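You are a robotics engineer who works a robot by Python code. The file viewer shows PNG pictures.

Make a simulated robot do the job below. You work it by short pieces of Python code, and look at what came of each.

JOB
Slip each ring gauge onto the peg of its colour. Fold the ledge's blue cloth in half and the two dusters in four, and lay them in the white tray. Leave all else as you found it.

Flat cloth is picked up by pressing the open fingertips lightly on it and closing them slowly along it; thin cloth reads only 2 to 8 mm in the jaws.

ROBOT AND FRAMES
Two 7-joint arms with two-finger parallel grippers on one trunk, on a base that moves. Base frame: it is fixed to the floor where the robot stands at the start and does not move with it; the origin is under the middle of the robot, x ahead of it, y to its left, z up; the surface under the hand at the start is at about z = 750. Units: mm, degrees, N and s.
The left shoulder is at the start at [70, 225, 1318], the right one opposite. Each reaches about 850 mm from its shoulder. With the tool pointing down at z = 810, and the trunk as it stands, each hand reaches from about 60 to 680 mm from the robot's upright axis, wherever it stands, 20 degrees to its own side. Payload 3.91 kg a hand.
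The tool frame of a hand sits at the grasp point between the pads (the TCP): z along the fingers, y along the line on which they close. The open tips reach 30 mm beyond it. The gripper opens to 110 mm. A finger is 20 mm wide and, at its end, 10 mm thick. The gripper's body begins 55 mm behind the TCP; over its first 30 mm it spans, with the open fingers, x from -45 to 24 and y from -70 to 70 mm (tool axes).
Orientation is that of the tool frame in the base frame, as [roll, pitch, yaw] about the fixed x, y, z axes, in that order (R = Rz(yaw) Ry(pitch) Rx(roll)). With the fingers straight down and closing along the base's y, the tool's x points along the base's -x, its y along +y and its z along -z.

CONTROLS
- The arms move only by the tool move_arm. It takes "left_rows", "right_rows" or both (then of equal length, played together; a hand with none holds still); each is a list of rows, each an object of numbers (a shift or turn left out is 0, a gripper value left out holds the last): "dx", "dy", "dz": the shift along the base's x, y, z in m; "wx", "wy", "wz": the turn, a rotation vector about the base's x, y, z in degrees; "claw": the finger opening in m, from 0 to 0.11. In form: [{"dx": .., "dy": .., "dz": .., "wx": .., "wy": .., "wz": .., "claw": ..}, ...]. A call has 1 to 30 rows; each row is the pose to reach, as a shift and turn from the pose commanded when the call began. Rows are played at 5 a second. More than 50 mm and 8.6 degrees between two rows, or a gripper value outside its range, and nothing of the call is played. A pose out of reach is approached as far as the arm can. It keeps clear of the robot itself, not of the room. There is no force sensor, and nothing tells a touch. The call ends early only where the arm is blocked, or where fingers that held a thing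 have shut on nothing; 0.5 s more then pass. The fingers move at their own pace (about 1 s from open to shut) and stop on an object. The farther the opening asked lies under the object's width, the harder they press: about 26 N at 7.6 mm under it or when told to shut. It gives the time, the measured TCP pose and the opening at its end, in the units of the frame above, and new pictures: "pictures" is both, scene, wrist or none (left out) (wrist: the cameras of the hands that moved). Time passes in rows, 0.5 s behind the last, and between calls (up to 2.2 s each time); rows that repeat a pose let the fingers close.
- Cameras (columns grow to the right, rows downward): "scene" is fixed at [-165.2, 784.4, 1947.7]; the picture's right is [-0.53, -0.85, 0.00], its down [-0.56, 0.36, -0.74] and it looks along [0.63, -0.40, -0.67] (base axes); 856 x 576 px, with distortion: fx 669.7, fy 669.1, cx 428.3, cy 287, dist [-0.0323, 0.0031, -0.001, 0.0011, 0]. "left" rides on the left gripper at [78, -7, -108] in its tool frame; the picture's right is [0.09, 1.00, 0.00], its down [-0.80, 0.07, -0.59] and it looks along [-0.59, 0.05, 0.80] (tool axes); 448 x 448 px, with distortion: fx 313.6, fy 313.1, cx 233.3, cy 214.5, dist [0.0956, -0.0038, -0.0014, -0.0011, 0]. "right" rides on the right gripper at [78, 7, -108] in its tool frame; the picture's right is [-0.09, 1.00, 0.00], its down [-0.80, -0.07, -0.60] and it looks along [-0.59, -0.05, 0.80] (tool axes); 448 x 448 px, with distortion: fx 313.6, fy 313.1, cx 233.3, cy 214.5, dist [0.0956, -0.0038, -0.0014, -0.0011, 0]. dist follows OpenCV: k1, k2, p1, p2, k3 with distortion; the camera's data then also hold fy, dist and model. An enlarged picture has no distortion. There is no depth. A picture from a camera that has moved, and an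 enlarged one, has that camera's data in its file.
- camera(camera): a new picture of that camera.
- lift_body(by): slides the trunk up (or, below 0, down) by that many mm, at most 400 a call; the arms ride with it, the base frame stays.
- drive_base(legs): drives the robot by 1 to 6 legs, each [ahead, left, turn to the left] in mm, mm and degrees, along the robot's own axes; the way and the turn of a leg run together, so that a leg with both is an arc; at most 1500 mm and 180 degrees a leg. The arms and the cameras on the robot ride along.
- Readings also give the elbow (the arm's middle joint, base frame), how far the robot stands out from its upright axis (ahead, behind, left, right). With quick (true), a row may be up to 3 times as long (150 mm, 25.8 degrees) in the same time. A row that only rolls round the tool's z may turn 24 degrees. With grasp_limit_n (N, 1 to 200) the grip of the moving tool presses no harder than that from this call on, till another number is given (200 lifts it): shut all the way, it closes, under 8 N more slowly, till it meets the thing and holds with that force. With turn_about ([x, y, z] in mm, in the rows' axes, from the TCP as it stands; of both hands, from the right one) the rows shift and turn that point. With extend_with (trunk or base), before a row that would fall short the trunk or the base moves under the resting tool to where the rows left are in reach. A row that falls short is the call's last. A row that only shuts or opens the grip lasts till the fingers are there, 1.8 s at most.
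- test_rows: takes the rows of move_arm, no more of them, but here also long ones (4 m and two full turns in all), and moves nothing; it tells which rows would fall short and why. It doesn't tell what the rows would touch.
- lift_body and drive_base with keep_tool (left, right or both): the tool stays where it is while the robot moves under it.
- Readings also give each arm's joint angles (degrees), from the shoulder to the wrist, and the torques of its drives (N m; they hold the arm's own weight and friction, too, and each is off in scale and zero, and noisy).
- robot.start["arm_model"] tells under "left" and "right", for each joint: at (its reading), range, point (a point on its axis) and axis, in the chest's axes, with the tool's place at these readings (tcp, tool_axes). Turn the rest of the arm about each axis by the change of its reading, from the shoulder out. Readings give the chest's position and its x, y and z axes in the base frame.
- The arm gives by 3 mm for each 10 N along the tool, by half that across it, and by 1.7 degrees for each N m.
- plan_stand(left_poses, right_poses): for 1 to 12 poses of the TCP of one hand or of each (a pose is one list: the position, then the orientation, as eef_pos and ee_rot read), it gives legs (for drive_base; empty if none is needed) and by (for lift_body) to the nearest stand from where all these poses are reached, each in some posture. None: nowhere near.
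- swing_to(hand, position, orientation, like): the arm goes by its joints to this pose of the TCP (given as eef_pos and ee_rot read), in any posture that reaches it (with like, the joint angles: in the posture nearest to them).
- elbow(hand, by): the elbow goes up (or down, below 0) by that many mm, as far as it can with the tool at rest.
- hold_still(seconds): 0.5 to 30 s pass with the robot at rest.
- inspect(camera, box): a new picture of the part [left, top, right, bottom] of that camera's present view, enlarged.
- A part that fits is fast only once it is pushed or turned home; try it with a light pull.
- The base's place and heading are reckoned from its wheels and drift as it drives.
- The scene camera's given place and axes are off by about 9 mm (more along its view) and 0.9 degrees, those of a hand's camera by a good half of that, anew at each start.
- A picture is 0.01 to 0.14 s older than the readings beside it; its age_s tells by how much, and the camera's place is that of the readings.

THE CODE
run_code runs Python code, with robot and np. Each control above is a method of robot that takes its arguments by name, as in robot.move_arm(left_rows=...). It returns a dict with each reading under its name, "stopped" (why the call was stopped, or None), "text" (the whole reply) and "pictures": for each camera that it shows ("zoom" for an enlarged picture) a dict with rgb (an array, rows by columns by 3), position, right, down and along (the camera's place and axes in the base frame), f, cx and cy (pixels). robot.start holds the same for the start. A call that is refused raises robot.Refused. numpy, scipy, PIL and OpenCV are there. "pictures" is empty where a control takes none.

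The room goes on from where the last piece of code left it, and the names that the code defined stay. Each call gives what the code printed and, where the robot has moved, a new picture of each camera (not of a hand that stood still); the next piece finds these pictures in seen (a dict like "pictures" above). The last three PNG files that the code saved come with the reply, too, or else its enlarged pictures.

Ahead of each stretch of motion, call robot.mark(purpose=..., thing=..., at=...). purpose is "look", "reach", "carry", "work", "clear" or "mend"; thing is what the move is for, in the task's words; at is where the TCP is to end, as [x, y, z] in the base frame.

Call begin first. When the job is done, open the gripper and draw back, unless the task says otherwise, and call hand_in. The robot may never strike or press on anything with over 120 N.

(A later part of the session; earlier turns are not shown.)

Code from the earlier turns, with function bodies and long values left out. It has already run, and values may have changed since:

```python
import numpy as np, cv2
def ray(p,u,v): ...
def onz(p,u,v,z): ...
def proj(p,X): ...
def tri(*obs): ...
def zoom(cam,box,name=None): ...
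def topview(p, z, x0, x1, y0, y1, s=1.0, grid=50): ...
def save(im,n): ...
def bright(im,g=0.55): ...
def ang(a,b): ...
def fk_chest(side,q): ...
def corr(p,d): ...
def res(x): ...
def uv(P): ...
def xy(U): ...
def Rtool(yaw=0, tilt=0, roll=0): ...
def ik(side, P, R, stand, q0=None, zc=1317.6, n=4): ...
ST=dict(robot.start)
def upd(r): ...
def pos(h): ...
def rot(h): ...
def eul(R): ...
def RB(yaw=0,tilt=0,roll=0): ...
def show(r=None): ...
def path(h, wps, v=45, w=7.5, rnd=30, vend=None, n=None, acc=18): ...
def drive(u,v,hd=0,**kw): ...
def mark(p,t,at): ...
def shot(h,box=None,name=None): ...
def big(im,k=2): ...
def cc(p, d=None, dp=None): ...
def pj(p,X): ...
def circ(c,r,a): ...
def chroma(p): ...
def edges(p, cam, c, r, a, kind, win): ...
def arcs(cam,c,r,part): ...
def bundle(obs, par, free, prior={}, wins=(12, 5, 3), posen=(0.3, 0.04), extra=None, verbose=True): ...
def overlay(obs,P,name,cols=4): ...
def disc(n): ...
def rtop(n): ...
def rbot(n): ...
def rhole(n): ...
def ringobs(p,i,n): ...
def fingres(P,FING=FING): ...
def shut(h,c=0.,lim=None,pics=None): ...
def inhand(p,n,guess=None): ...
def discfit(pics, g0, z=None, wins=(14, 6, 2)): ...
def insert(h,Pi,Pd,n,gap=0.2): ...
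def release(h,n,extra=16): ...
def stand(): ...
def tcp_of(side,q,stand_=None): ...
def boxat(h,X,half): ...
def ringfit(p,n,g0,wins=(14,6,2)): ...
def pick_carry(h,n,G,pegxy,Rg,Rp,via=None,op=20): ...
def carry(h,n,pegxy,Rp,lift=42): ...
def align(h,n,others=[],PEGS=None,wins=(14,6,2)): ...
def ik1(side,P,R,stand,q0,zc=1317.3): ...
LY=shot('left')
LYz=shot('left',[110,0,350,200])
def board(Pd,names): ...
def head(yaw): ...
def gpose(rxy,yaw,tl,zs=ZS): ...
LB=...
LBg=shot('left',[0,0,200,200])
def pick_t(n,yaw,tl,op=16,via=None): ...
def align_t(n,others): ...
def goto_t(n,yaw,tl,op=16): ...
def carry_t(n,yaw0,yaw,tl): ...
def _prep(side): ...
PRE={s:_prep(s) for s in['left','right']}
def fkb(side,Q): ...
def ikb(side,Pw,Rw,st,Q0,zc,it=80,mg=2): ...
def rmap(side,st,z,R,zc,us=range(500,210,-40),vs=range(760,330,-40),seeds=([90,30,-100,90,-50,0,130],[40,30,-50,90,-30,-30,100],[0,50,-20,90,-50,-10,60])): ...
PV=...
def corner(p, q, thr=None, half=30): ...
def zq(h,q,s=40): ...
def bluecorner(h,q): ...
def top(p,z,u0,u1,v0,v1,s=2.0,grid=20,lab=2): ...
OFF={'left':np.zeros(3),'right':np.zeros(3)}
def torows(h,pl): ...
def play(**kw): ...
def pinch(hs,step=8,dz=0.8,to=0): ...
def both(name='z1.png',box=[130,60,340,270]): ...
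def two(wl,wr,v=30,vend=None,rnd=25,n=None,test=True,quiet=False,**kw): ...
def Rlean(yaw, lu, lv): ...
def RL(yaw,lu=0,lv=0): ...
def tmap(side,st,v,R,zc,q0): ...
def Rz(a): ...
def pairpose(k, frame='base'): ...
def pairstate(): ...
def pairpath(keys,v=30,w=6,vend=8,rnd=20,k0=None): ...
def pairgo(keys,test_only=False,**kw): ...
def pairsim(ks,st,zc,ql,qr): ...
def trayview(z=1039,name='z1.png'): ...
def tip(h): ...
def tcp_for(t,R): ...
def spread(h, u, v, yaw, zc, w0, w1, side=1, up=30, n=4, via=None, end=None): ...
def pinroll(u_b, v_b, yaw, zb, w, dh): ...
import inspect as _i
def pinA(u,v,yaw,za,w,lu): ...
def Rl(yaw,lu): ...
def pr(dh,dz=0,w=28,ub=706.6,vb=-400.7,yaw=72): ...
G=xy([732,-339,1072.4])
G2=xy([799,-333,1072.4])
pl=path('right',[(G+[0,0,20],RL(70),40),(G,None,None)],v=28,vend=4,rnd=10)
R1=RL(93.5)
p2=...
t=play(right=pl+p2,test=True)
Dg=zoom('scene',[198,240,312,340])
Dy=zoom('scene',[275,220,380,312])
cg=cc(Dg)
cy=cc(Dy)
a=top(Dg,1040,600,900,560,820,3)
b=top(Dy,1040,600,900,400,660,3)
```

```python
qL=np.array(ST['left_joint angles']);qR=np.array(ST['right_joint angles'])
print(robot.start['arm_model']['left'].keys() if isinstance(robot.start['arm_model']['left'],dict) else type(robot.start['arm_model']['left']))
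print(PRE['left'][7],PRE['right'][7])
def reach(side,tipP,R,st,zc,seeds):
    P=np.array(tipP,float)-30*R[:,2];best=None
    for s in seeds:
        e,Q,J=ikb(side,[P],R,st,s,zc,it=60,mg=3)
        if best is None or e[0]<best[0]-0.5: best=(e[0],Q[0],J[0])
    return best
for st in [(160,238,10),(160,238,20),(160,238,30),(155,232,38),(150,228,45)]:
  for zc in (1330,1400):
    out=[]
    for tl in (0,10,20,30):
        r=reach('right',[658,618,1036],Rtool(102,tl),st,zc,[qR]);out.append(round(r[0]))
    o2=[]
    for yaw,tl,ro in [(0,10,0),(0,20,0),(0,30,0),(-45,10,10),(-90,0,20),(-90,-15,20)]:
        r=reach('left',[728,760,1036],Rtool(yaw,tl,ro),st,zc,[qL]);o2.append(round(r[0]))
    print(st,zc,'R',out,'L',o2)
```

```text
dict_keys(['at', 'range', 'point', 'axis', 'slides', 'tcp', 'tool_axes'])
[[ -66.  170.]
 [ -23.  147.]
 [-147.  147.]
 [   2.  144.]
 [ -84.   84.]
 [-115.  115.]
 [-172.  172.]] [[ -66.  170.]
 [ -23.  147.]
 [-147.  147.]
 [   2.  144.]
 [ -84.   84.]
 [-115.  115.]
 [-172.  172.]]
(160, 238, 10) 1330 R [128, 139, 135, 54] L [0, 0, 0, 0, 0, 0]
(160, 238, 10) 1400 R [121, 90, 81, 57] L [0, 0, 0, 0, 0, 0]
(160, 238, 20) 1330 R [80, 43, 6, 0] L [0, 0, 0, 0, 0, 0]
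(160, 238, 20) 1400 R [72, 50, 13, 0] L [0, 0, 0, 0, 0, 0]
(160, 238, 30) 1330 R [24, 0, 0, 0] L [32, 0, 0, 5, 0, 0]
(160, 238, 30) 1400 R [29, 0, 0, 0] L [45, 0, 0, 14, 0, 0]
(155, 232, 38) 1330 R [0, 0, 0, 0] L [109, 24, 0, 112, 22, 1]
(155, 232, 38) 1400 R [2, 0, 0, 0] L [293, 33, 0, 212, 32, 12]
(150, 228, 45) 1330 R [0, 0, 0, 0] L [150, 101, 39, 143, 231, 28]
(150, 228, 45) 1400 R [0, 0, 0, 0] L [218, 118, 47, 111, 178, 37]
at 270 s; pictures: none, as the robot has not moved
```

```python
st=stand();print(st)
Pr=xy([655,-130,1228]);Rr=RB(76,12)
Pl=xy([640,190,1225]);Rl_=RL(-95,14,0)
a=path('left',[(Pl,Rl_,60)],v=45,w=8);b=path('right',[(xy([720,-330,1222]),RB(88,4),50),(Pr,Rr,45)],v=45,w=8)
N=max(len(a),len(b));print(len(a),len(b))
a=path('left',[(Pl,Rl_,60)],v=45,w=8,n=N);b=path('right',[(xy([720,-330,1222]),RB(88,4),50),(Pr,Rr,45)],v=45,w=8,n=N)
t=play(left=a,right=b,test=True)
# where they land after the drive
for P in (Pl,Pr):
    d=uv(P)[:2]-np.array([159.2,-21.3]);print((Rz(30)[:2,:2]@d+[160,238]).round())
# joint check for the grasp poses from the new stand
for yaw in (-90,-120,-150,-180):
    for lu,lv in ((15,0),(20,10),(28,0)):
        r=reach('left',[728,762,1036],Rlean(yaw,lu,lv),(160,238,30),1400,[[110,35,-120,90,-70,15,60]]);print(yaw,lu,lv,round(r[0]),r[1].round())
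r=reach('right',[658,618,1036],Rtool(102,12),(160,238,30),1400,[qR]);print(round(r[0]),r[1].round())
```

```text
(np.float64(159.15156695755684), np.float64(-21.322024644819685), -0.09999999999999964)
13 9
13 rows: every row is in reach
[471. 661.]
[644. 392.]
-90 15 0 9 [  82.   -4. -144.    6.  -43.   50.   15.]
-90 20 10 0 [  91.    6. -133.   35.  -43.   21.   19.]
-90 28 0 0 [  91.   16. -128.   44.  -33.   22.   16.]
-120 15 0 9 [  82.   -4. -144.    6.  -43.   50.  -15.]
-120 20 10 0 [  93.    5. -140.   38.  -39.   23.   -5.]
-120 28 0 0 [  93.   16. -134.   45.  -28.   24.   -8.]
-150 15 0 10 [  87.    0. -144.   19.  -38.   45.  -40.]
-150 20 10 0 [  94.    5. -144.   39.  -35.   25.  -31.]
-150 28 0 0 [  95.   14. -141.   46.  -22.   26.  -32.]
-180 15 0 10 [  87.    0. -144.   19.  -38.   45.  -70.]
-180 20 10 0 [  94.    5. -144.   39.  -35.   25.  -61.]
-180 28 0 0 [  96.   14. -144.   47.  -19.   27.  -59.]
0 [  87.  -17. -118.   25.  -63.   28.   70.]
at 270 s; pictures: scene
```

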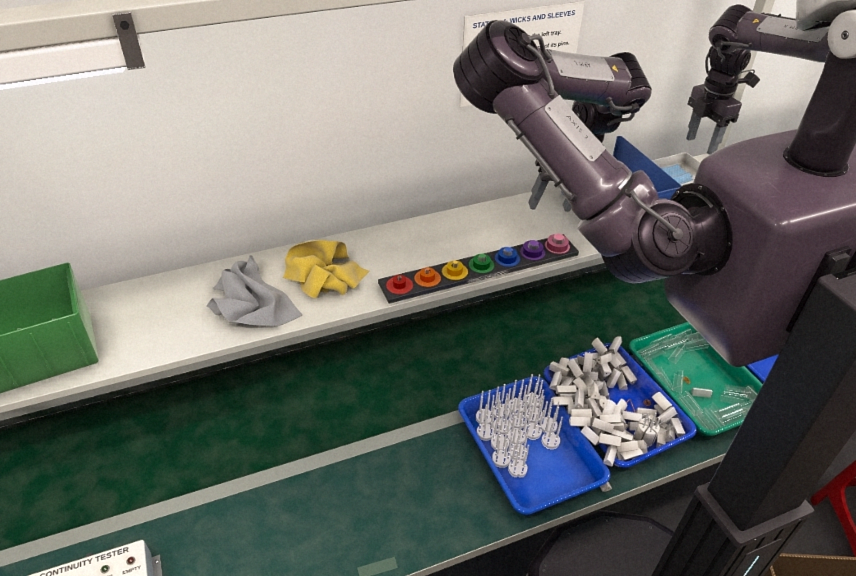

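```python
def rmap2(side,st,z,R,zc,us,vs,seeds):
    Pw=np.array([[u,v,z] for u in us for v in vs],float)-30*R[:,2];res=[ikb(side,Pw,R,st,s,zc,it=60,mg=3)[0] for s in seeds];E=np.min(res,0).reshape(len(us),len(vs))
    return [''.join('#' if e<1 else '.' for e in row) for row in E]
us=list(range(530,220,-30));vs=list(range(800,340,-30))
sl=[[100,35,-110,90,-60,10,100],[70,35,-100,80,-60,10,60]]
for st,zc in [((160,236,38),1290),((160,236,50),1290),((160,180,45),1290)]:
    print(st,zc,'cols v',vs[0],'..',vs[-1],'  L yaw0 | R yaw180 | L yaw-90 | R yaw90 (z=752) | L0 z=1000 | R180 z=1000')
    ms=[rmap2('left',st,752,Rtool(0),zc,us,vs,sl),rmap2('right',st,752,Rtool(180),zc,us,vs,sl),rmap2('left',st,752,Rtool(-90),zc,us,vs,sl),rmap2('right',st,752,Rtool(90),zc,us,vs,sl),rmap2('left',st,1000,Rtool(0),zc,us,vs,sl),rmap2('right',st,1000,Rtool(180),zc,us,vs,sl)]
    for i,u in enumerate(us): print(u,' | '.join(m[i] for m in ms))
```

```text
(160, 236, 38) 1290 cols v 800 .. 350   L yaw0 | R yaw180 | L yaw-90 | R yaw90 (z=752) | L0 z=1000 | R180 z=1000
530 .############### | .......######### | .############### | ......########## | ################ | .....###########
500 ################ | ......########## | ################ | ......########## | ################ | .....###########
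470 ################ | ......########## | ################ | ......########## | ################ | .....###########
440 ################ | ......########## | ################ | ......########## | ################ | ......##########
410 ################ | ......########## | ################ | ......########## | ################ | ......##########
380 ################ | .......######### | ################ | .......######### | ##############.. | ......##########
350 ################ | .......######### | ################ | .......######### | ##############.. | .......#########
320 ################ | .......######### | ################ | .......######### | #############... | ........########
290 ################ | .......######### | ################ | .......######### | #########....... | ........########
260 ################ | ........######## | ################ | ........######## | #######......... | ..........######
230 ################ | ........######## | ################ | ........######## | ######.......... | ...........#####
(160, 236, 50) 1290 cols v 800 .. 350   L yaw0 | R yaw180 | L yaw-90 | R yaw90 (z=752) | L0 z=1000 | R180 z=1000
530 .....##########. | .....########### | .....##########. | .....########### | .#############.. | ...#############
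500 ...############# | .....########### | ...############# | .....########### | ###############. | ...#############
470 .############### | .....########### | .############### | .....########### | ################ | ...############.
440 ################ | .....########### | ################ | ....############ | ################ | ...############.
410 ################ | ....############ | ################ | ....############ | ################ | ...############.
380 ################ | ....############ | ################ | ....############ | ################ | ....##########..
350 ################ | ....############ | ################ | ....############ | ################ | ....###########.
320 ################ | .....########### | ################ | .....########### | ###############. | ....###########.
290 ################ | .....########### | ################ | .....########### | ##############.. | .....##########.
260 ################ | ......########## | ################ | ......########## | ##########...... | ......##########
230 ################ | ......########## | ################ | ......########## | ########........ | .......#########
(160, 180, 45) 1290 cols v 800 .. 350   L yaw0 | R yaw180 | L yaw-90 | R yaw90 (z=752) | L0 z=1000 | R180 z=1000
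530 .....########### | ........######## | .....########### | ........######## | ..############## | ......##########
500 ...############# | ........######## | ...############# | ........######## | .############### | ......##########
470 ..############## | ......#.######## | ..############## | ......########## | ################ | ......##########
440 .############### | .......######### | .############### | .......######### | ################ | ......##########
410 ################ | .......######### | ################ | .......######### | ################ | ......##########
380 ################ | .......######### | ################ | .......######### | ################ | .......#########
350 ################ | .......######### | ################ | .......######### | ################ | .......#########
320 ################ | ........######## | ################ | ........######## | ################ | ........########
290 ################ | ........######## | ################ | ........######## | ###############. | ........########
260 ################ | .........####### | ################ | .........####### | ###########..... | .........#######
230 ################ | .........####### | ################ | .........####### | #########....... | ...........#####
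at 270 s; pictures: none, as the robot has not moved
```

```python
Pr=xy([675,-85,1228]);Rr=RB(66,10)
Pl=xy([680,165,1228]);Rl_=RL(-105,16,0)
mark('reach','grey duster',xy([600,510,1228]))
wl=[(Pl,Rl_,60)];wr=[(xy([725,-325,1224]),RB(86,3),52),(Pr,Rr,45)]
N=max(len(path('left',wl,v=45,w=8)),len(path('right',wr,v=45,w=8)))
a=path('left',wl,v=45,w=8,n=N);b=path('right',wr,v=45,w=8,n=N)
t=play(left=a,right=b,test=True)
if 'every row' in t['text']:
    r=play(left=a,right=b)
    if not r['stopped']: drive(158,234,38)
a=shot('left');b=shot('right');save(np.hstack([a['rgb'],b['rgb']]),'z1.png')
```

```text
14 rows: every row is in reach
left uvz [ 679.4  166.8 1227.7] rpy [164.5  -3.9  65.8] w 60.5 q [ 132.   40. -128.  112.  -64.   11.   52.] el [ 421.  382. 1552.]
right uvz [ 674.7  -85.2 1227.4] rpy [ 180.     9.8 -123.9] w 44.5 q [ 116.   26. -108.   96.  -71.   22.   96.] el [ 485. -366. 1517.]
t 274.4 base uv [159.3 -21.3] -0.1 chest z 1400.0 stopped None
left uvz [ 455.7  693.8 1228.5] rpy [164.5  -4.1 103.6] w 60.5 q [ 132.   40. -128.  112.  -64.   11.   52.] el [ 118.  708. 1552.]
right uvz [ 606.6  492.2 1227.7] rpy [180.    9.9 -86. ] w 44.5 q [ 116.   26. -108.   96.  -71.   22.   96.] el [ 627.  158. 1517.]
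t 276.7 base uv [161.2 232.8] 37.5 chest z 1400.0 stopped None
at 277 s; pictures: scene, right, left, z1.png
```

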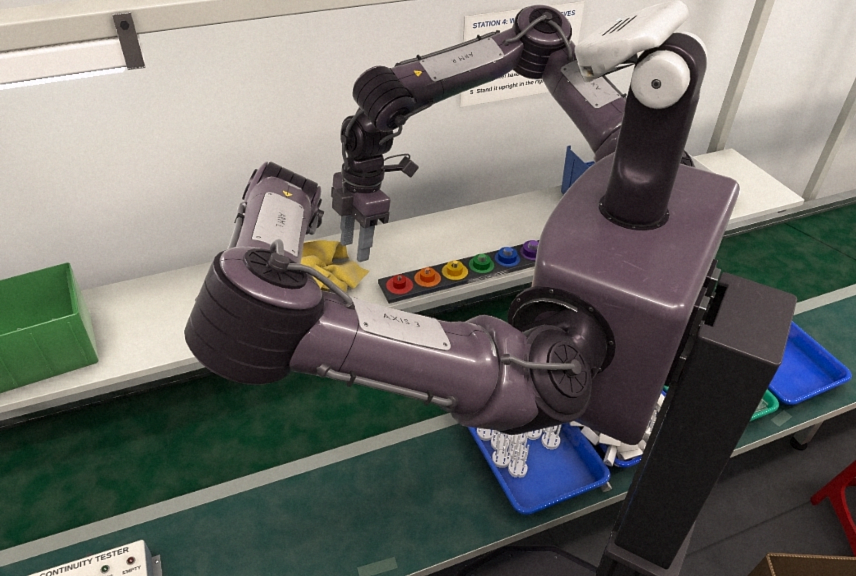

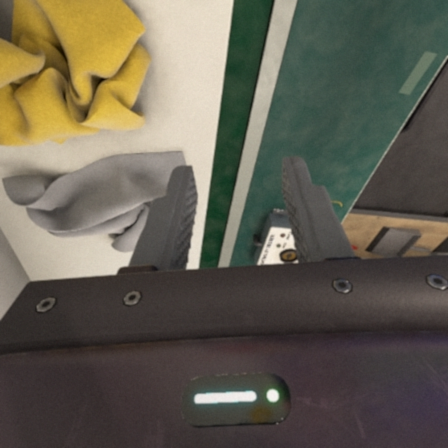

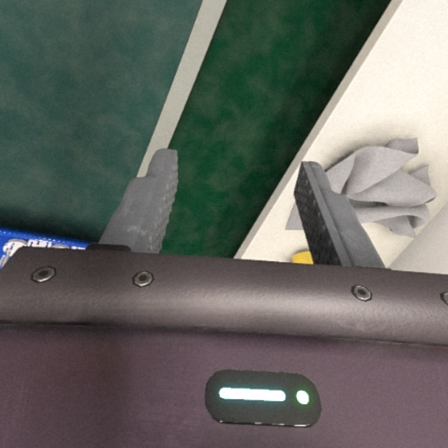

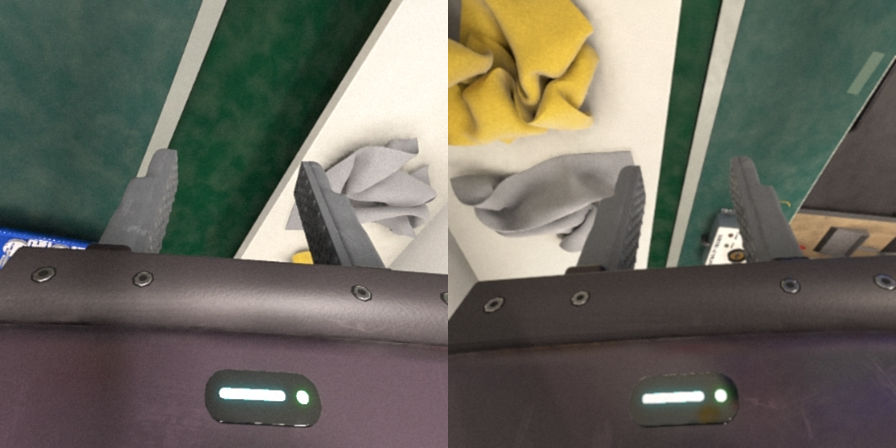

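```python
RY=shot('right',[0,0,165,165]);RG_=shot('right',[0,100,200,300]);LG=shot('left',[280,110,448,278])
save(big(RY['rgb'],2),'z1.png');save(np.hstack([big(RG_['rgb'],1.8),big(LG['rgb'],1.8)]),'z2.png')
save(np.hstack([top(RG_,1037,590,870,560,820,3),top(LG,1037,590,870,560,820,3)]),'z3.png')
```

```text
at 277 s; pictures: z1.png, z2.png, z3.png
```

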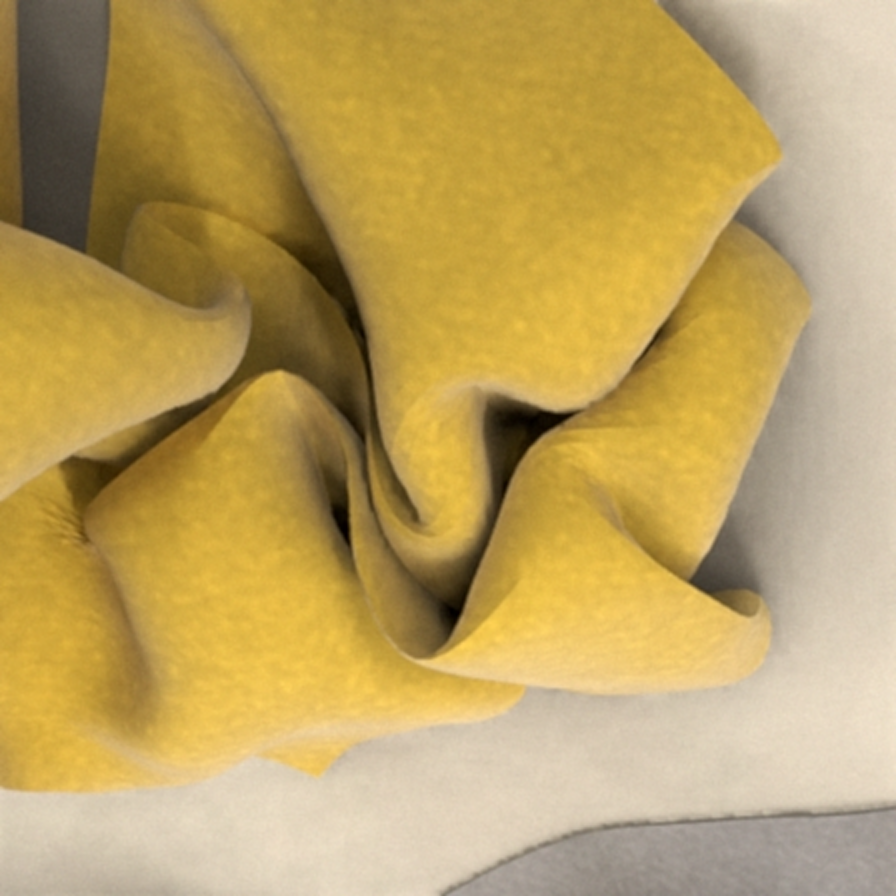

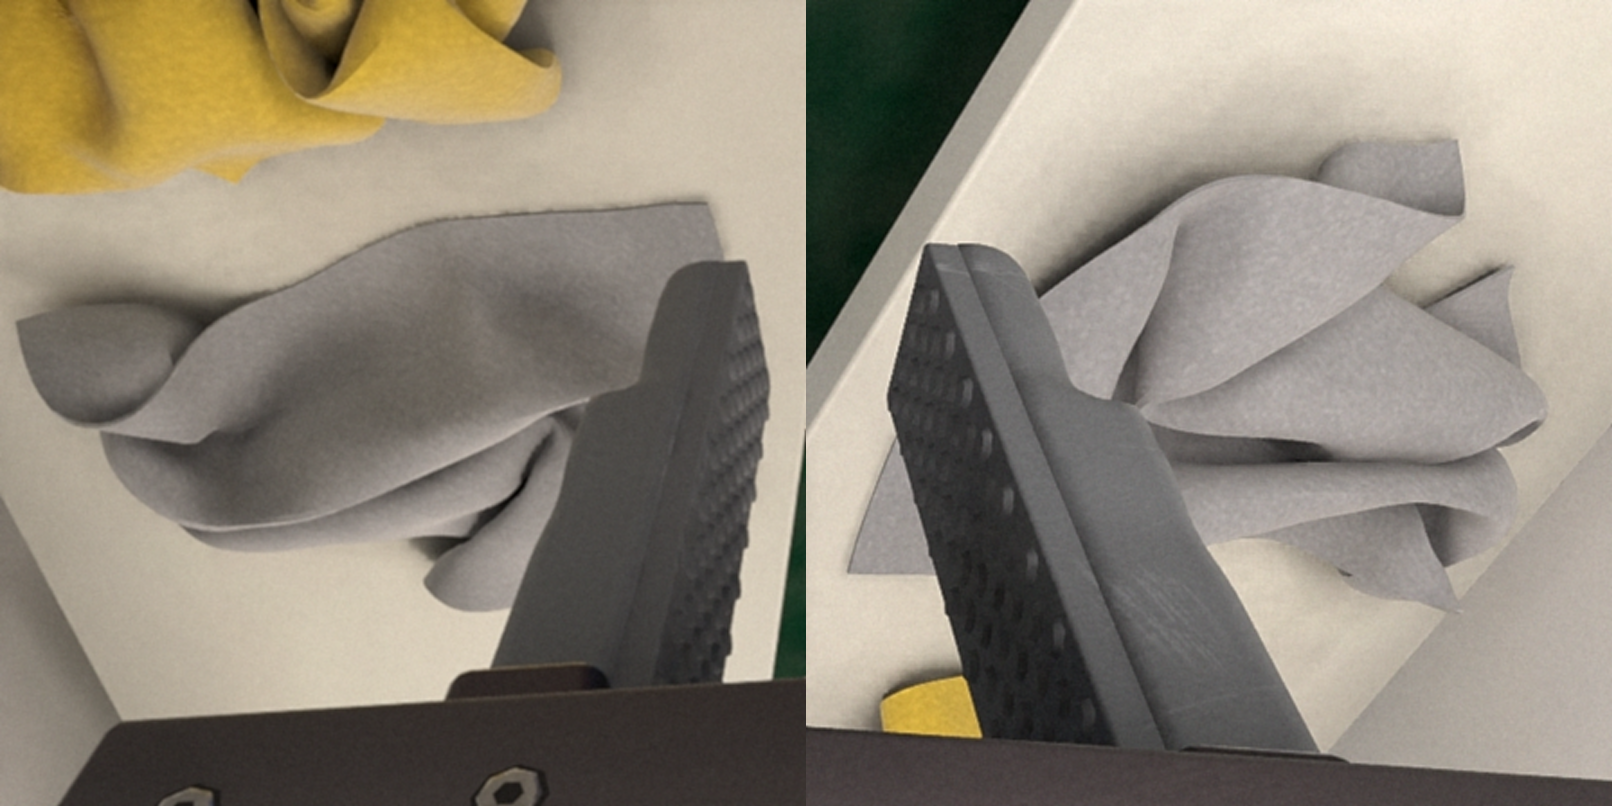

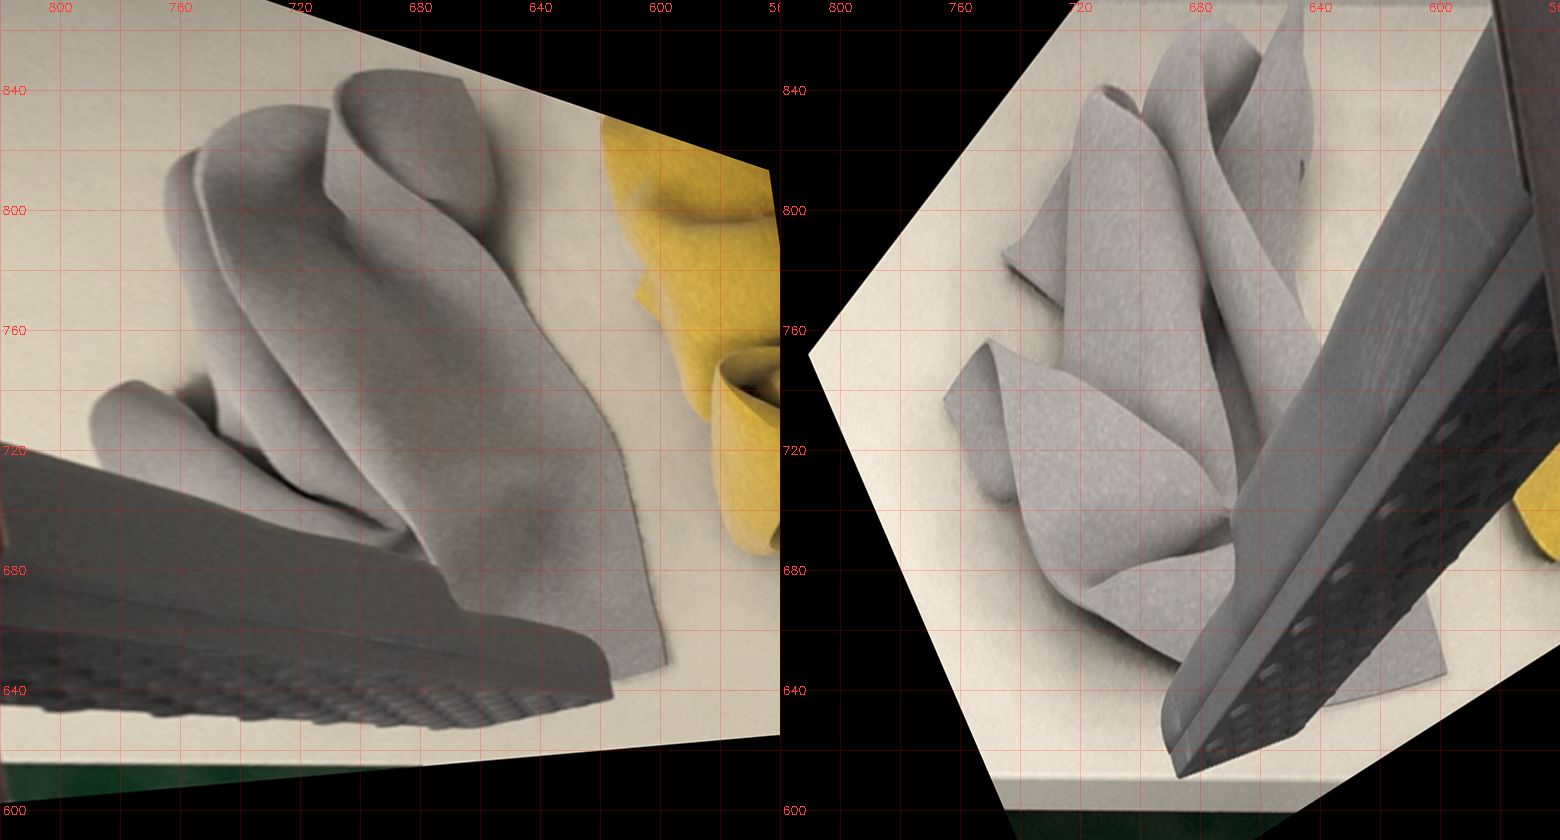

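```python
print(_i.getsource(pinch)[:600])
Rl_=RL(-100,18,0);Pl=xy([640,800,1165])
for tl in (0,4,8,12):
    RG=RB(103,tl);G=xy([662,616,1033.6+10*np.sin(np.radians(tl))])-30*RG[:,2]
    wr=[(G-RG[:,2]*30,RG,32),(G,None,None)];wl=[(Pl,Rl_,50)]
    b=path('right',wr,v=40,vend=4,rnd=15);a=path('left',wl,v=40,n=len(b))
    t=play(left=a,right=b,test=True)
    if 'every row' in t['text']: break
print(tl)
```

```text
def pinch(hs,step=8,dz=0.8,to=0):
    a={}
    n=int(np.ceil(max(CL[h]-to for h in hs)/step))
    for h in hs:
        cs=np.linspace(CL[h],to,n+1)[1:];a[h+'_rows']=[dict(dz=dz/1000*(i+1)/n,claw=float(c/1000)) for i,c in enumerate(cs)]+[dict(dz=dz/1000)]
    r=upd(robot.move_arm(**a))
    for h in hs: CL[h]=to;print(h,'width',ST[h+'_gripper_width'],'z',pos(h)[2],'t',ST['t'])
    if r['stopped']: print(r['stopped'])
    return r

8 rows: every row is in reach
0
at 277 s; pictures: scene
```

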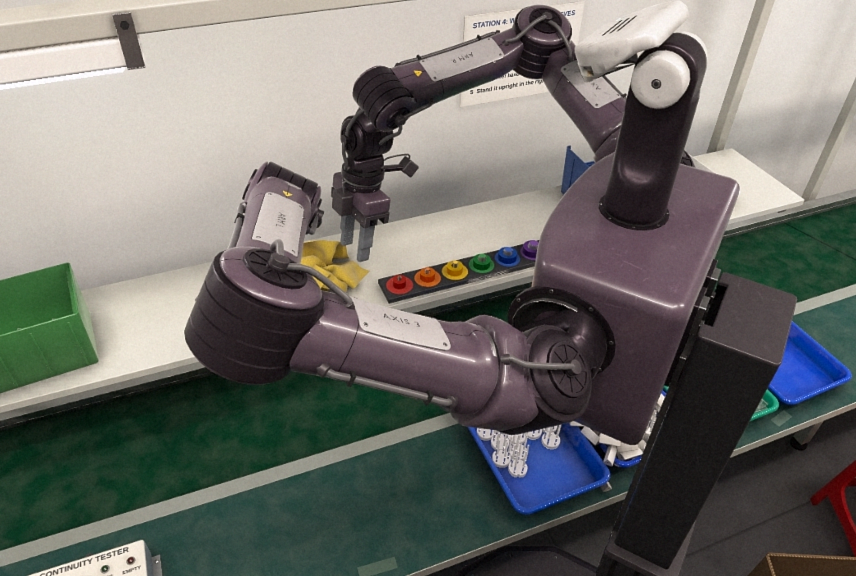

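```python
tl=4
RG=RB(103,tl);G=xy([662,615,1033.8+10*np.sin(np.radians(tl))])-30*RG[:,2]
mark('reach','grey duster',G)
wr=[(xy([648,596,1150]),RG,34),(G-RG[:,2]*30,RG,32),(G,None,None)];wl=[(Pl,Rl_,50)]
b=path('right',wr,v=38,vend=3,rnd=15);a=path('left',wl,v=40,n=len(b))
t=play(left=a,right=b,test=True)
if 'every row' in t['text']:
    play(left=a,right=b);OFF['right']=np.array([0,0,G[2]-pos('right')[2]]);print(pos('right')-G)
a=shot('left',[130,0,448,280]);b=shot('right',[130,60,340,270]);save(np.hstack([big(a['rgb'],1.7),big(b['rgb'],1.7)]),'z1.png')
```

```text
9 rows: every row is in reach
left uvz [ 638.3  803.4 1164.4] rpy [162.4  -3.1  70.8] w 50.5 q [ 103.   12. -129.   42.  -52.   35.   -4.] el [ 286.  665. 1456.]
right uvz [ 662.   619.  1070.4] rpy [-179.6    3.8  -86.6] w 32.0 q [  93.  -12. -128.   34.  -64.   33.   78.] el [ 542.  333. 1403.]
t 279.5 base uv [161.2 233.1] 37.6 chest z 1399.9 stopped None
[0.6 6.  6. ]
at 279 s; pictures: scene, right, left, z1.png
```

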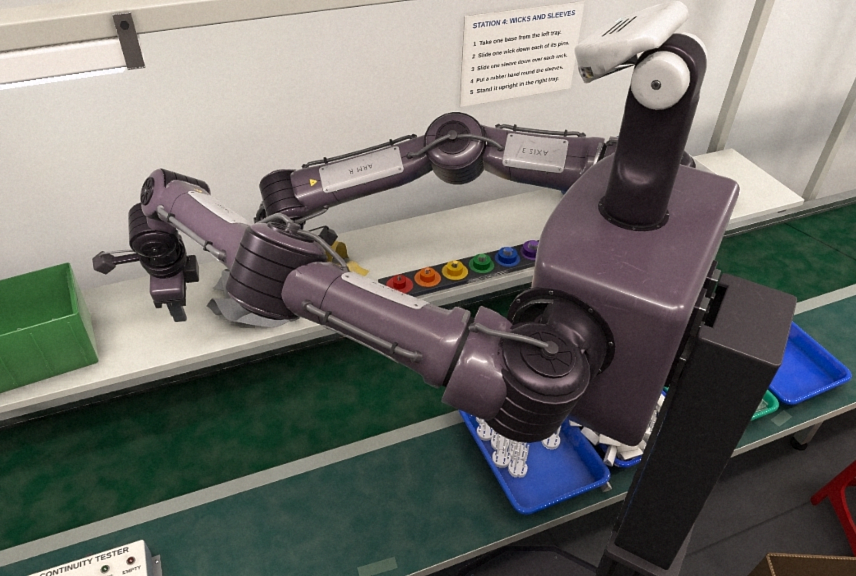

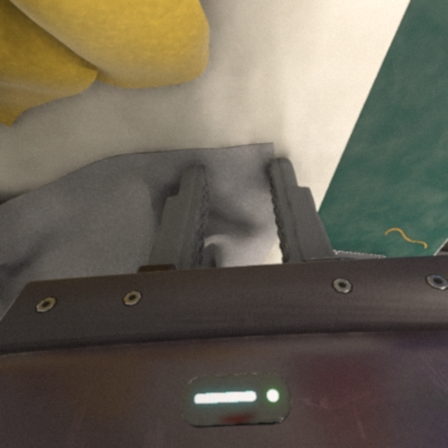

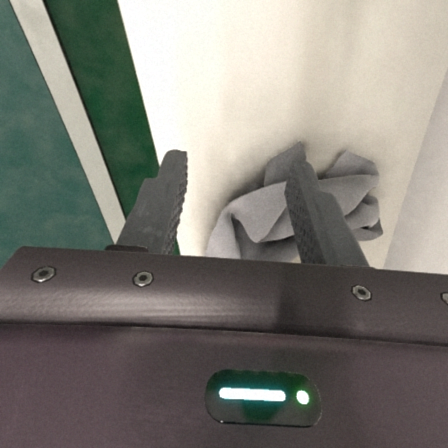

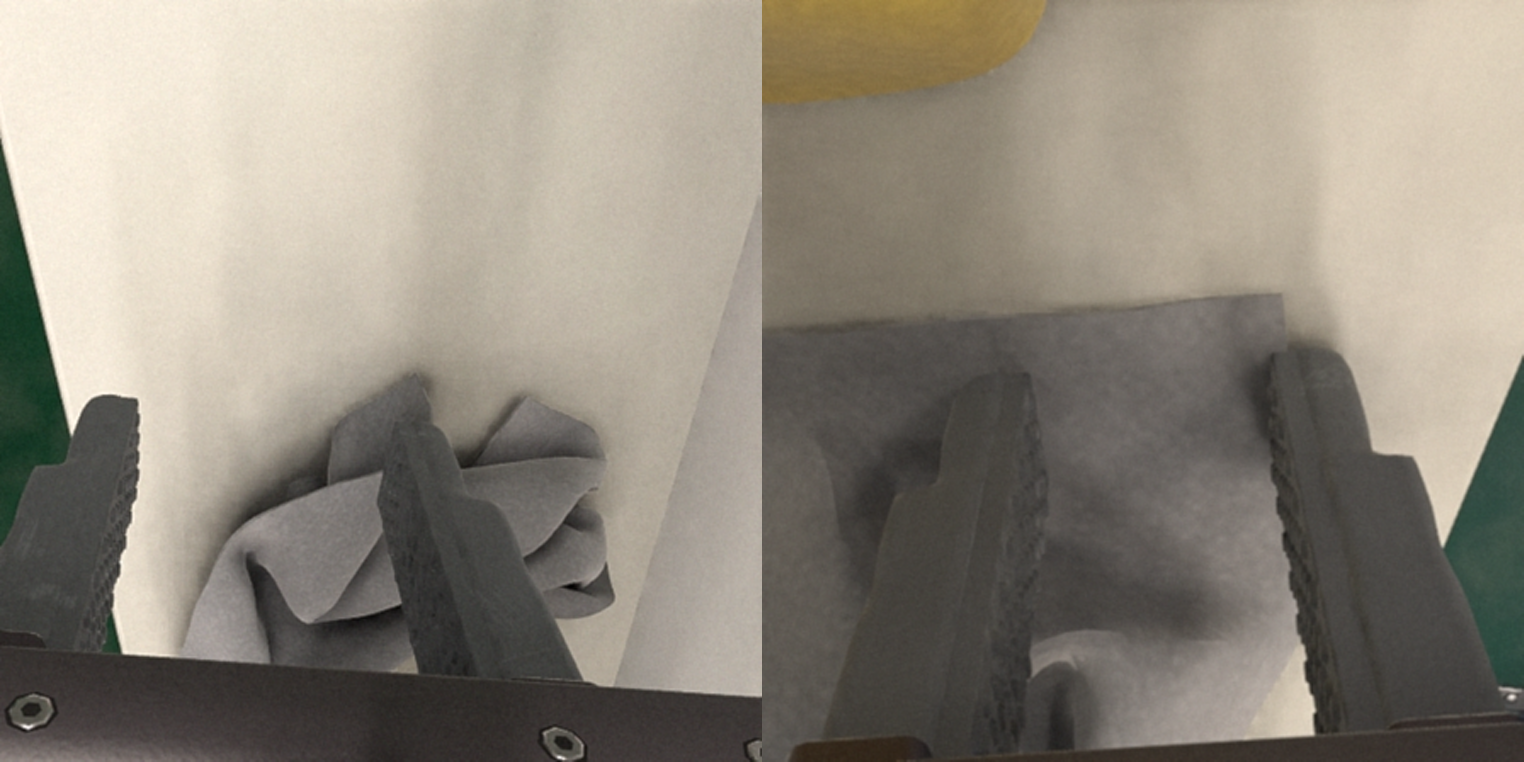

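```python
print({k:v for k,v in ST.items() if k not in('pictures','text')})
print(ST.get('text'))
print(uv(G),tip('right'))
```

```text
{'stopped': None, 't': 279.5, 'left_eef_pos': [765.7, 683.0, 1164.4], 'left_ee_rot': [162.4, -3.1, 70.8], 'left_gripper_width': 50.5, 'left_joint angles': [103.3, 11.5, -128.6, 42.4, -52.4, 34.8, -3.6], 'left_joint torques': [18.77, -0.25, 3.87, -3.19, 0.73, -0.17, 0.06], 'left_elbow': [395.0, 607.0, 1456.0], 'right_eef_pos': [757.7, 497.3, 1070.4], 'right_ee_rot': [-179.6, 3.8, -86.6], 'right_gripper_width': 32.0, 'right_joint angles': [93.0, -11.5, -127.8, 34.5, -63.7, 33.0, 78.5], 'right_joint torques': [13.96, -2.08, 1.81, -1.71, -0.12, -0.28, 0.18], 'right_elbow': [591.0, 236.0, 1403.0], 'trunk travel left (down, up)': [-895.0, 45.0], 'robot x, y, heading': [198.5, 202.3, 27.8], 'stands out': [770.0, 260.0, 350.0, 290.0], 'chest position': [206.0, 203.5, 1399.9], 'chest axes': [[0.8841, 0.4673, -0.0041], [-0.4673, 0.8841, -0.0008], [0.0033, 0.0026, 1.0]], 'arm_model': {'left': {'at': [-0.89, 127.35, -20.93, 77.83, -77.36, 40.99, 75.73], 'range': [[-66.0, 170.0], [-23.0, 147.0], [-147.0, 147.0], [2.0, 144.0], [-84.0, 84.0], [-115.0, 115.0], [-172.0, 172.0]], 'point': [[65.4, 152.5, 0.7], [65.4, 222.5, 0.8], [66.1, 293.9, 55.6], [86.2, 465.0, 177.4], [342.1, 587.8, 144.9], [330.3, 635.6, 88.3], [330.5, 635.7, 33.3]], 'axis': [[0.0, -1.0, -0.0019], [0.9999, 0.0, -0.0121], [-0.0074, -0.7938, -0.6082], [-0.3663, 0.5681, -0.737], [0.1889, -0.7301, -0.6567], [-0.9692, -0.2463, -0.005], [-0.0045, -0.0022, 1.0]], 'slides': [False, False, False, False, False, False, False], 'tcp': [331.1, 636.0, -101.7], 'tool_axes': [[-1.0, 0.0002, -0.0045], [0.0002, 1.0, 0.0022], [0.0045, 0.0022, -1.0]]}, 'right': {'at': [135.99, 21.4, -118.74, 87.79, -83.69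, 42.14, 147.74], 'range': [[-66.0, 170.0], [-23.0, 147.0], [-147.0, 147.0], [2.0, 144.0], [-84.0, 84.0], [-115.0, 115.0], [-172.0, 172.0]], 'point': [[65.4, -157.5, 0.1], [65.4, -227.5, 0.0], [123.4, -260.5, 60.4], [270.2, -321.0, 199.3], [451.6, -100.4, 191.6], [494.6, -127.1, 136.2], [495.0, -126.9, 81.2]], 'axis': [[0.0, -1.0, -0.0019], [0.7216, 0.0013, -0.6923], [0.6446, -0.3661, 0.6712], [-0.5113, 0.4463, 0.7345], [0.6222, -0.3973, 0.6746], [0.5331, 0.846, 0.0066], [0.0077, 0.003, -1.0]], 'slides': [False, False, False, False, False, False, False], 'tcp': [496.0, -126.5, -53.8], 'tool_axes': [[-1.0, -0.0008, -0.0077], [-0.0008, 1.0, 0.003], [0.0077, 0.003, -1.0]]}}, "left joints allow a turn about the tool's z of": [180.0, -210.0], "right joints allow a turn about the tool's z of": [90.0, -270.0], 'stopped in leg 1': "the robot was blocked (the scanner: something stands in the base's way); the commanded pose is now the measured one", 'cut short': 'leg 1', 'stopped in row 5 (left hand)': 'the arm was blocked (arm near the other arm); the commanded pose is now the measured one', 'right hand out of reach, approached as far as the arm can': 'row 5 (row 5: joint 3 at its end (1 is at the shoulder); short by 3.0 mm and 0.0 degrees)'}
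t: 0.0
left_eef_pos: [339.6, 640.6, 1211.0]
left_ee_rot: [-179.9, -0.1, 180.0]
left_gripper_width: 110.0
left_joint angles: [-0.9, 127.4, -20.9, 77.8, -77.4, 41.0, 75.7]
left_joint torques: [6.01, 20.16, 4.93, -3.15, 0.02, -0.04, 0.0]
left_elbow: [91.0, 468.0, 1494.0]
right_eef_pos: [504.8, -121.7, 1260.6]
right_ee_rot: [-180.0, 0.0, -180.0]
right_gripper_width: 110.0
right_joint angles: [136.0, 21.4, -118.7, 87.8, -83.7, 42.1, 147.7]
right_joint torques: [15.39, -1.95, 5.84, -4.34, -0.14, -0.22, 0.28]
right_elbow: [275.0, -318.0, 1517.0]
trunk travel left (down, up): [-813.0, 127.0]
robot x, y, heading: [0.2, 1.9, -0.2]
stands out: [560.0, 260.0, 710.0, 390.0]
chest position: [4.6, 2.5, 1317.6]
chest axes: [[1.0, 0.0, -0.0035], [0.0, 1.0, -0.0019], [0.0035, 0.0019, 1.0]]
[ 662.5  613.  1064.4] [ 661.7  621.  1040.5]
at 279 s; pictures: none, as the robot has not moved
```

```python
OFF['right']=G-pos('right')
P=pos('right')+[0,0,-3.8];R=RG
mark('reach','grey duster',P)
pl=[(P+[0,0,0.1*i],R,w) for i,w in enumerate((32,28,24,20,16,12,8,4,0,0,0))]
play(right=pl,quiet=True);print(pos('right')-P,ST['right_gripper_width']);OFF['right']=np.array([0,0,pl[-1][0][2]-pos('right')[2]])
b=shot('right',[130,60,340,270]);save(big(b['rgb'],1.7),'z1.png')
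```

```text
[0.7 6.6 4. ] 2.2
at 283 s; pictures: scene, right, z1.png
```

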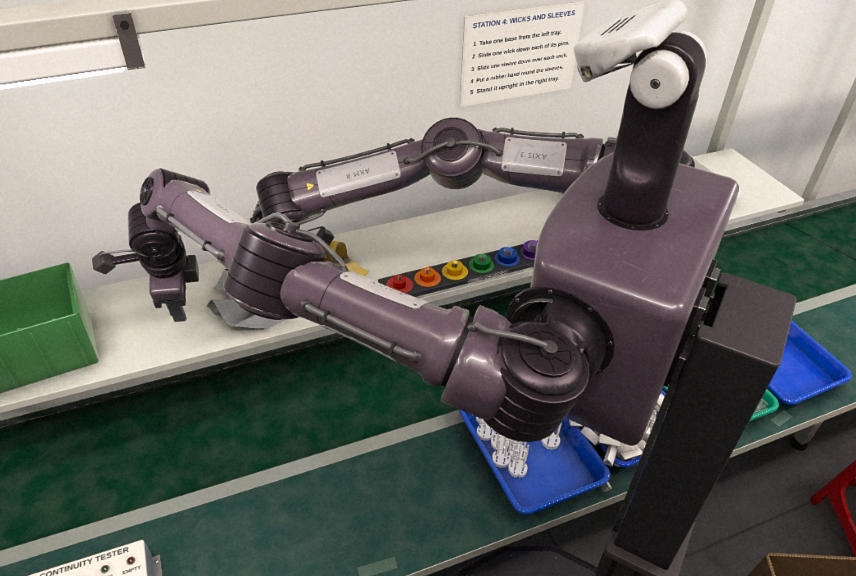

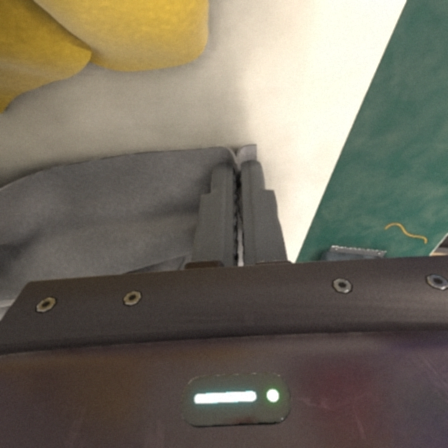

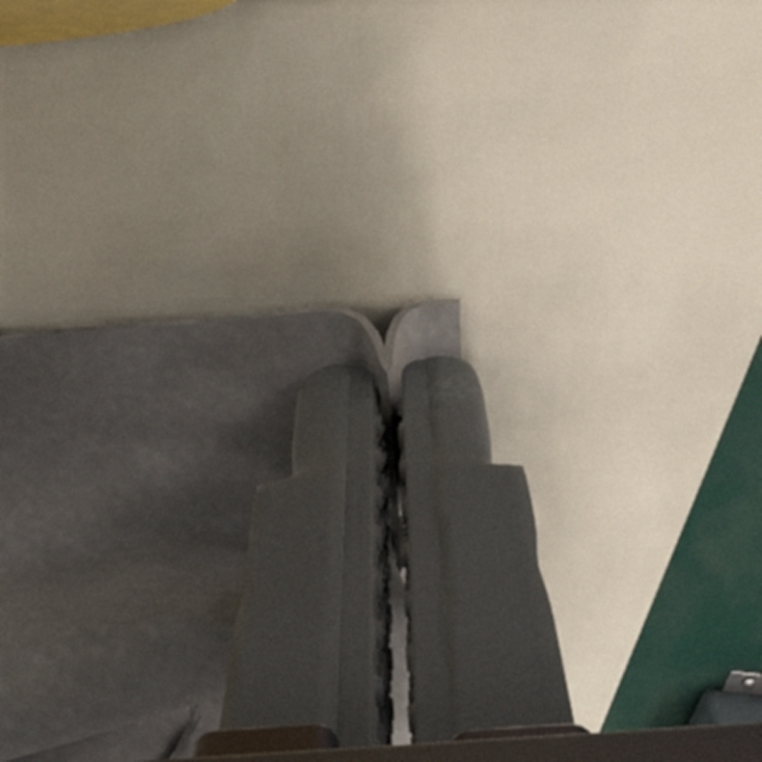

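```python
P=pos('right');E=xy([580,585,1092]);mark('carry','grey duster',E)
pl=path('right',[(P+[0,0,12]+xy([-6,-2,0]),RG,0),(E,RB(80,4),0)],v=22,vend=8,rnd=10)
t=play(right=pl,test=True)
if 'every row' in t['text']: play(right=pl)
a=shot('left',[130,40,400,280]);b=shot('right',[20,30,340,280]);save(np.hstack([big(a['rgb'],1.7),big(b['rgb'],1.7)]),'z1.png')
save(np.hstack([top(a,1039,560,840,560,820,3),top(b,1039,560,840,560,820,3)]),'z3.png')
```

```text
6 rows: every row is in reach
left uvz [ 639.1  803.8 1164.4] rpy [162.4  -3.1  70.8] w 50.5 q [ 103.   12. -128.   43.  -52.   34.   -4.] el [ 286.  666. 1458.]
right uvz [ 578.4  581.4 1091.3] rpy [ 179.9    3.9 -109.9] w 2.2 q [  96.    3. -108.   70.  -71.   10.  115.] el [ 594.  280. 1425.]
t 285.3 base uv [161.2 233.1] 37.6 chest z 1400.9 stopped None
at 285 s; pictures: scene, right, z1.png, z3.png
```

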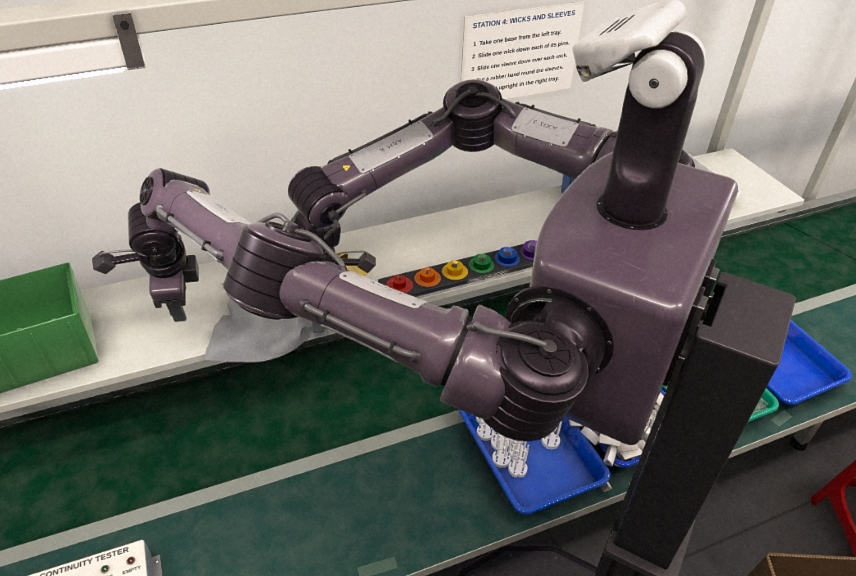

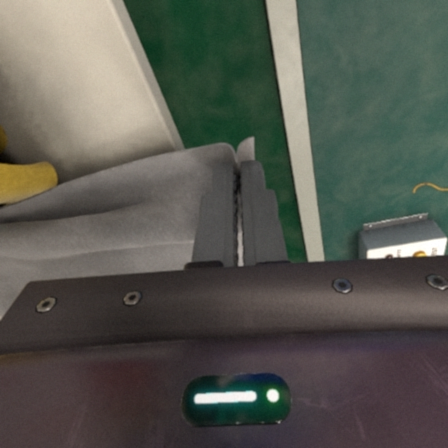

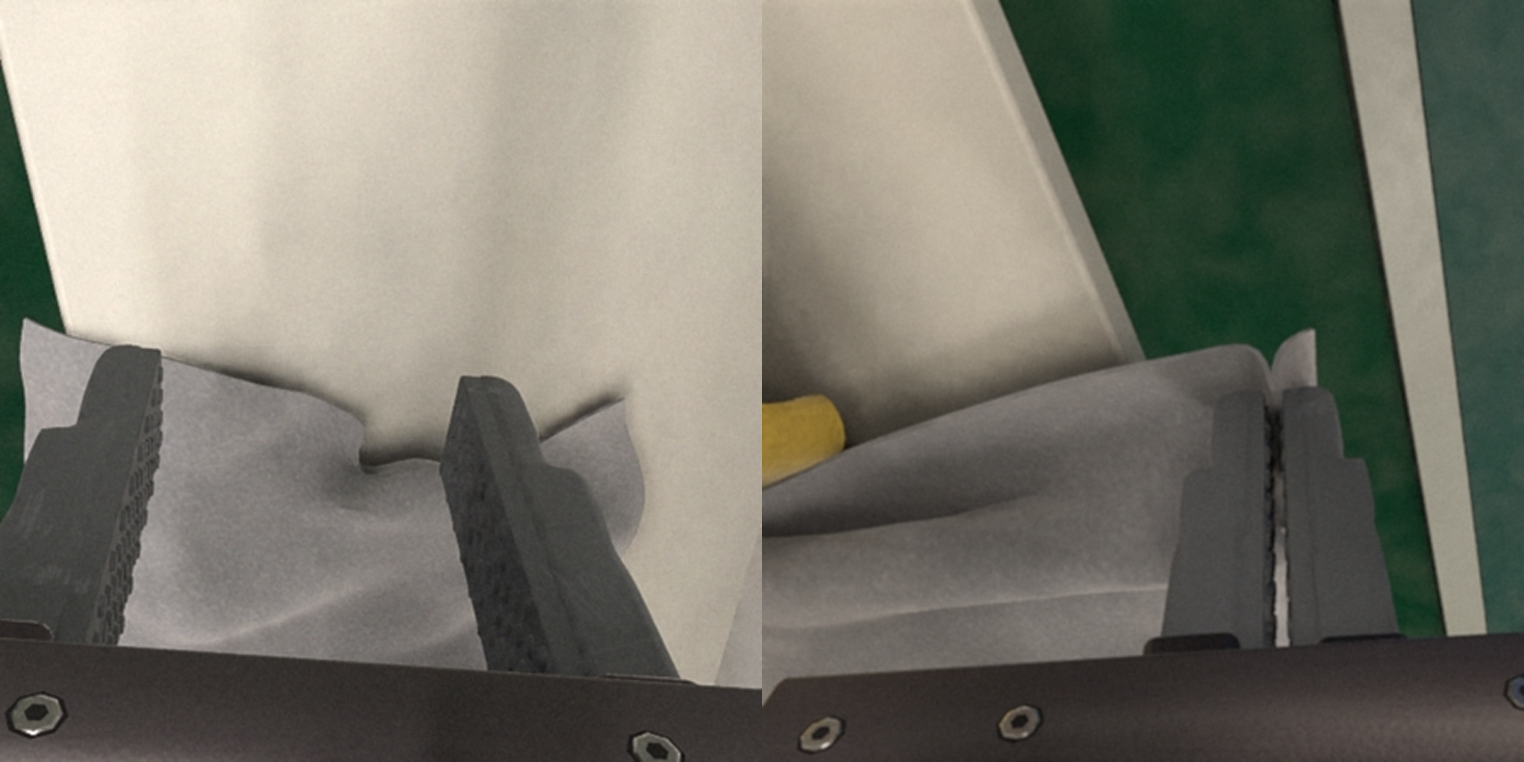

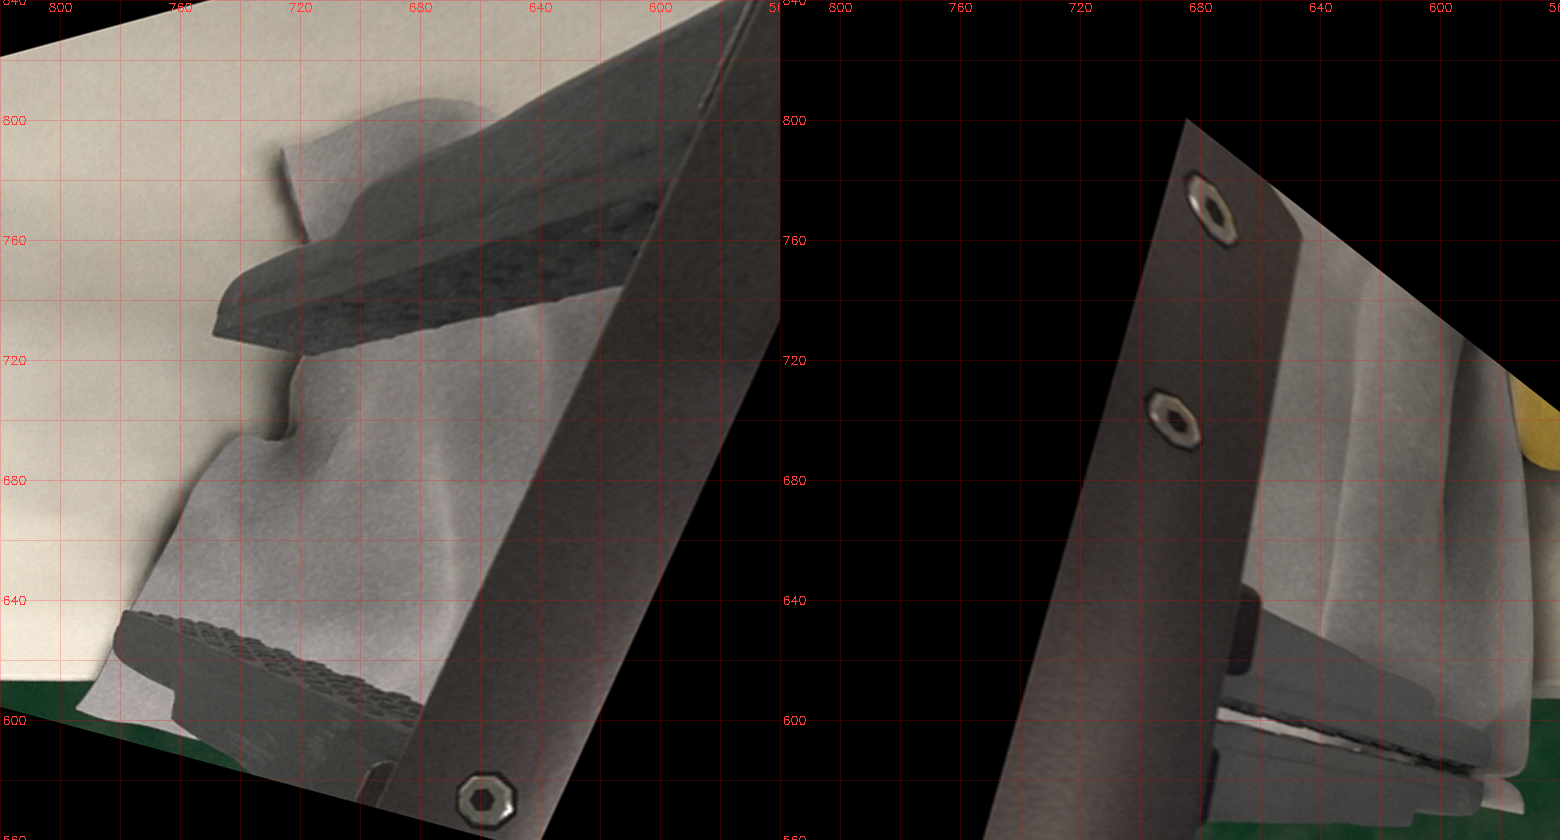

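```python
a=shot('left',[100,110,260,270]);s=zoom('scene',[190,290,320,377])
save(np.hstack([top(a,1038,570,700,690,820,6,grid=10),top(s,1038,570,700,690,820,6,grid=10)]),'z3.png');save(s['rgb'],'z1.png')
```

```text
at 285 s; pictures: z3.png, z1.png
```

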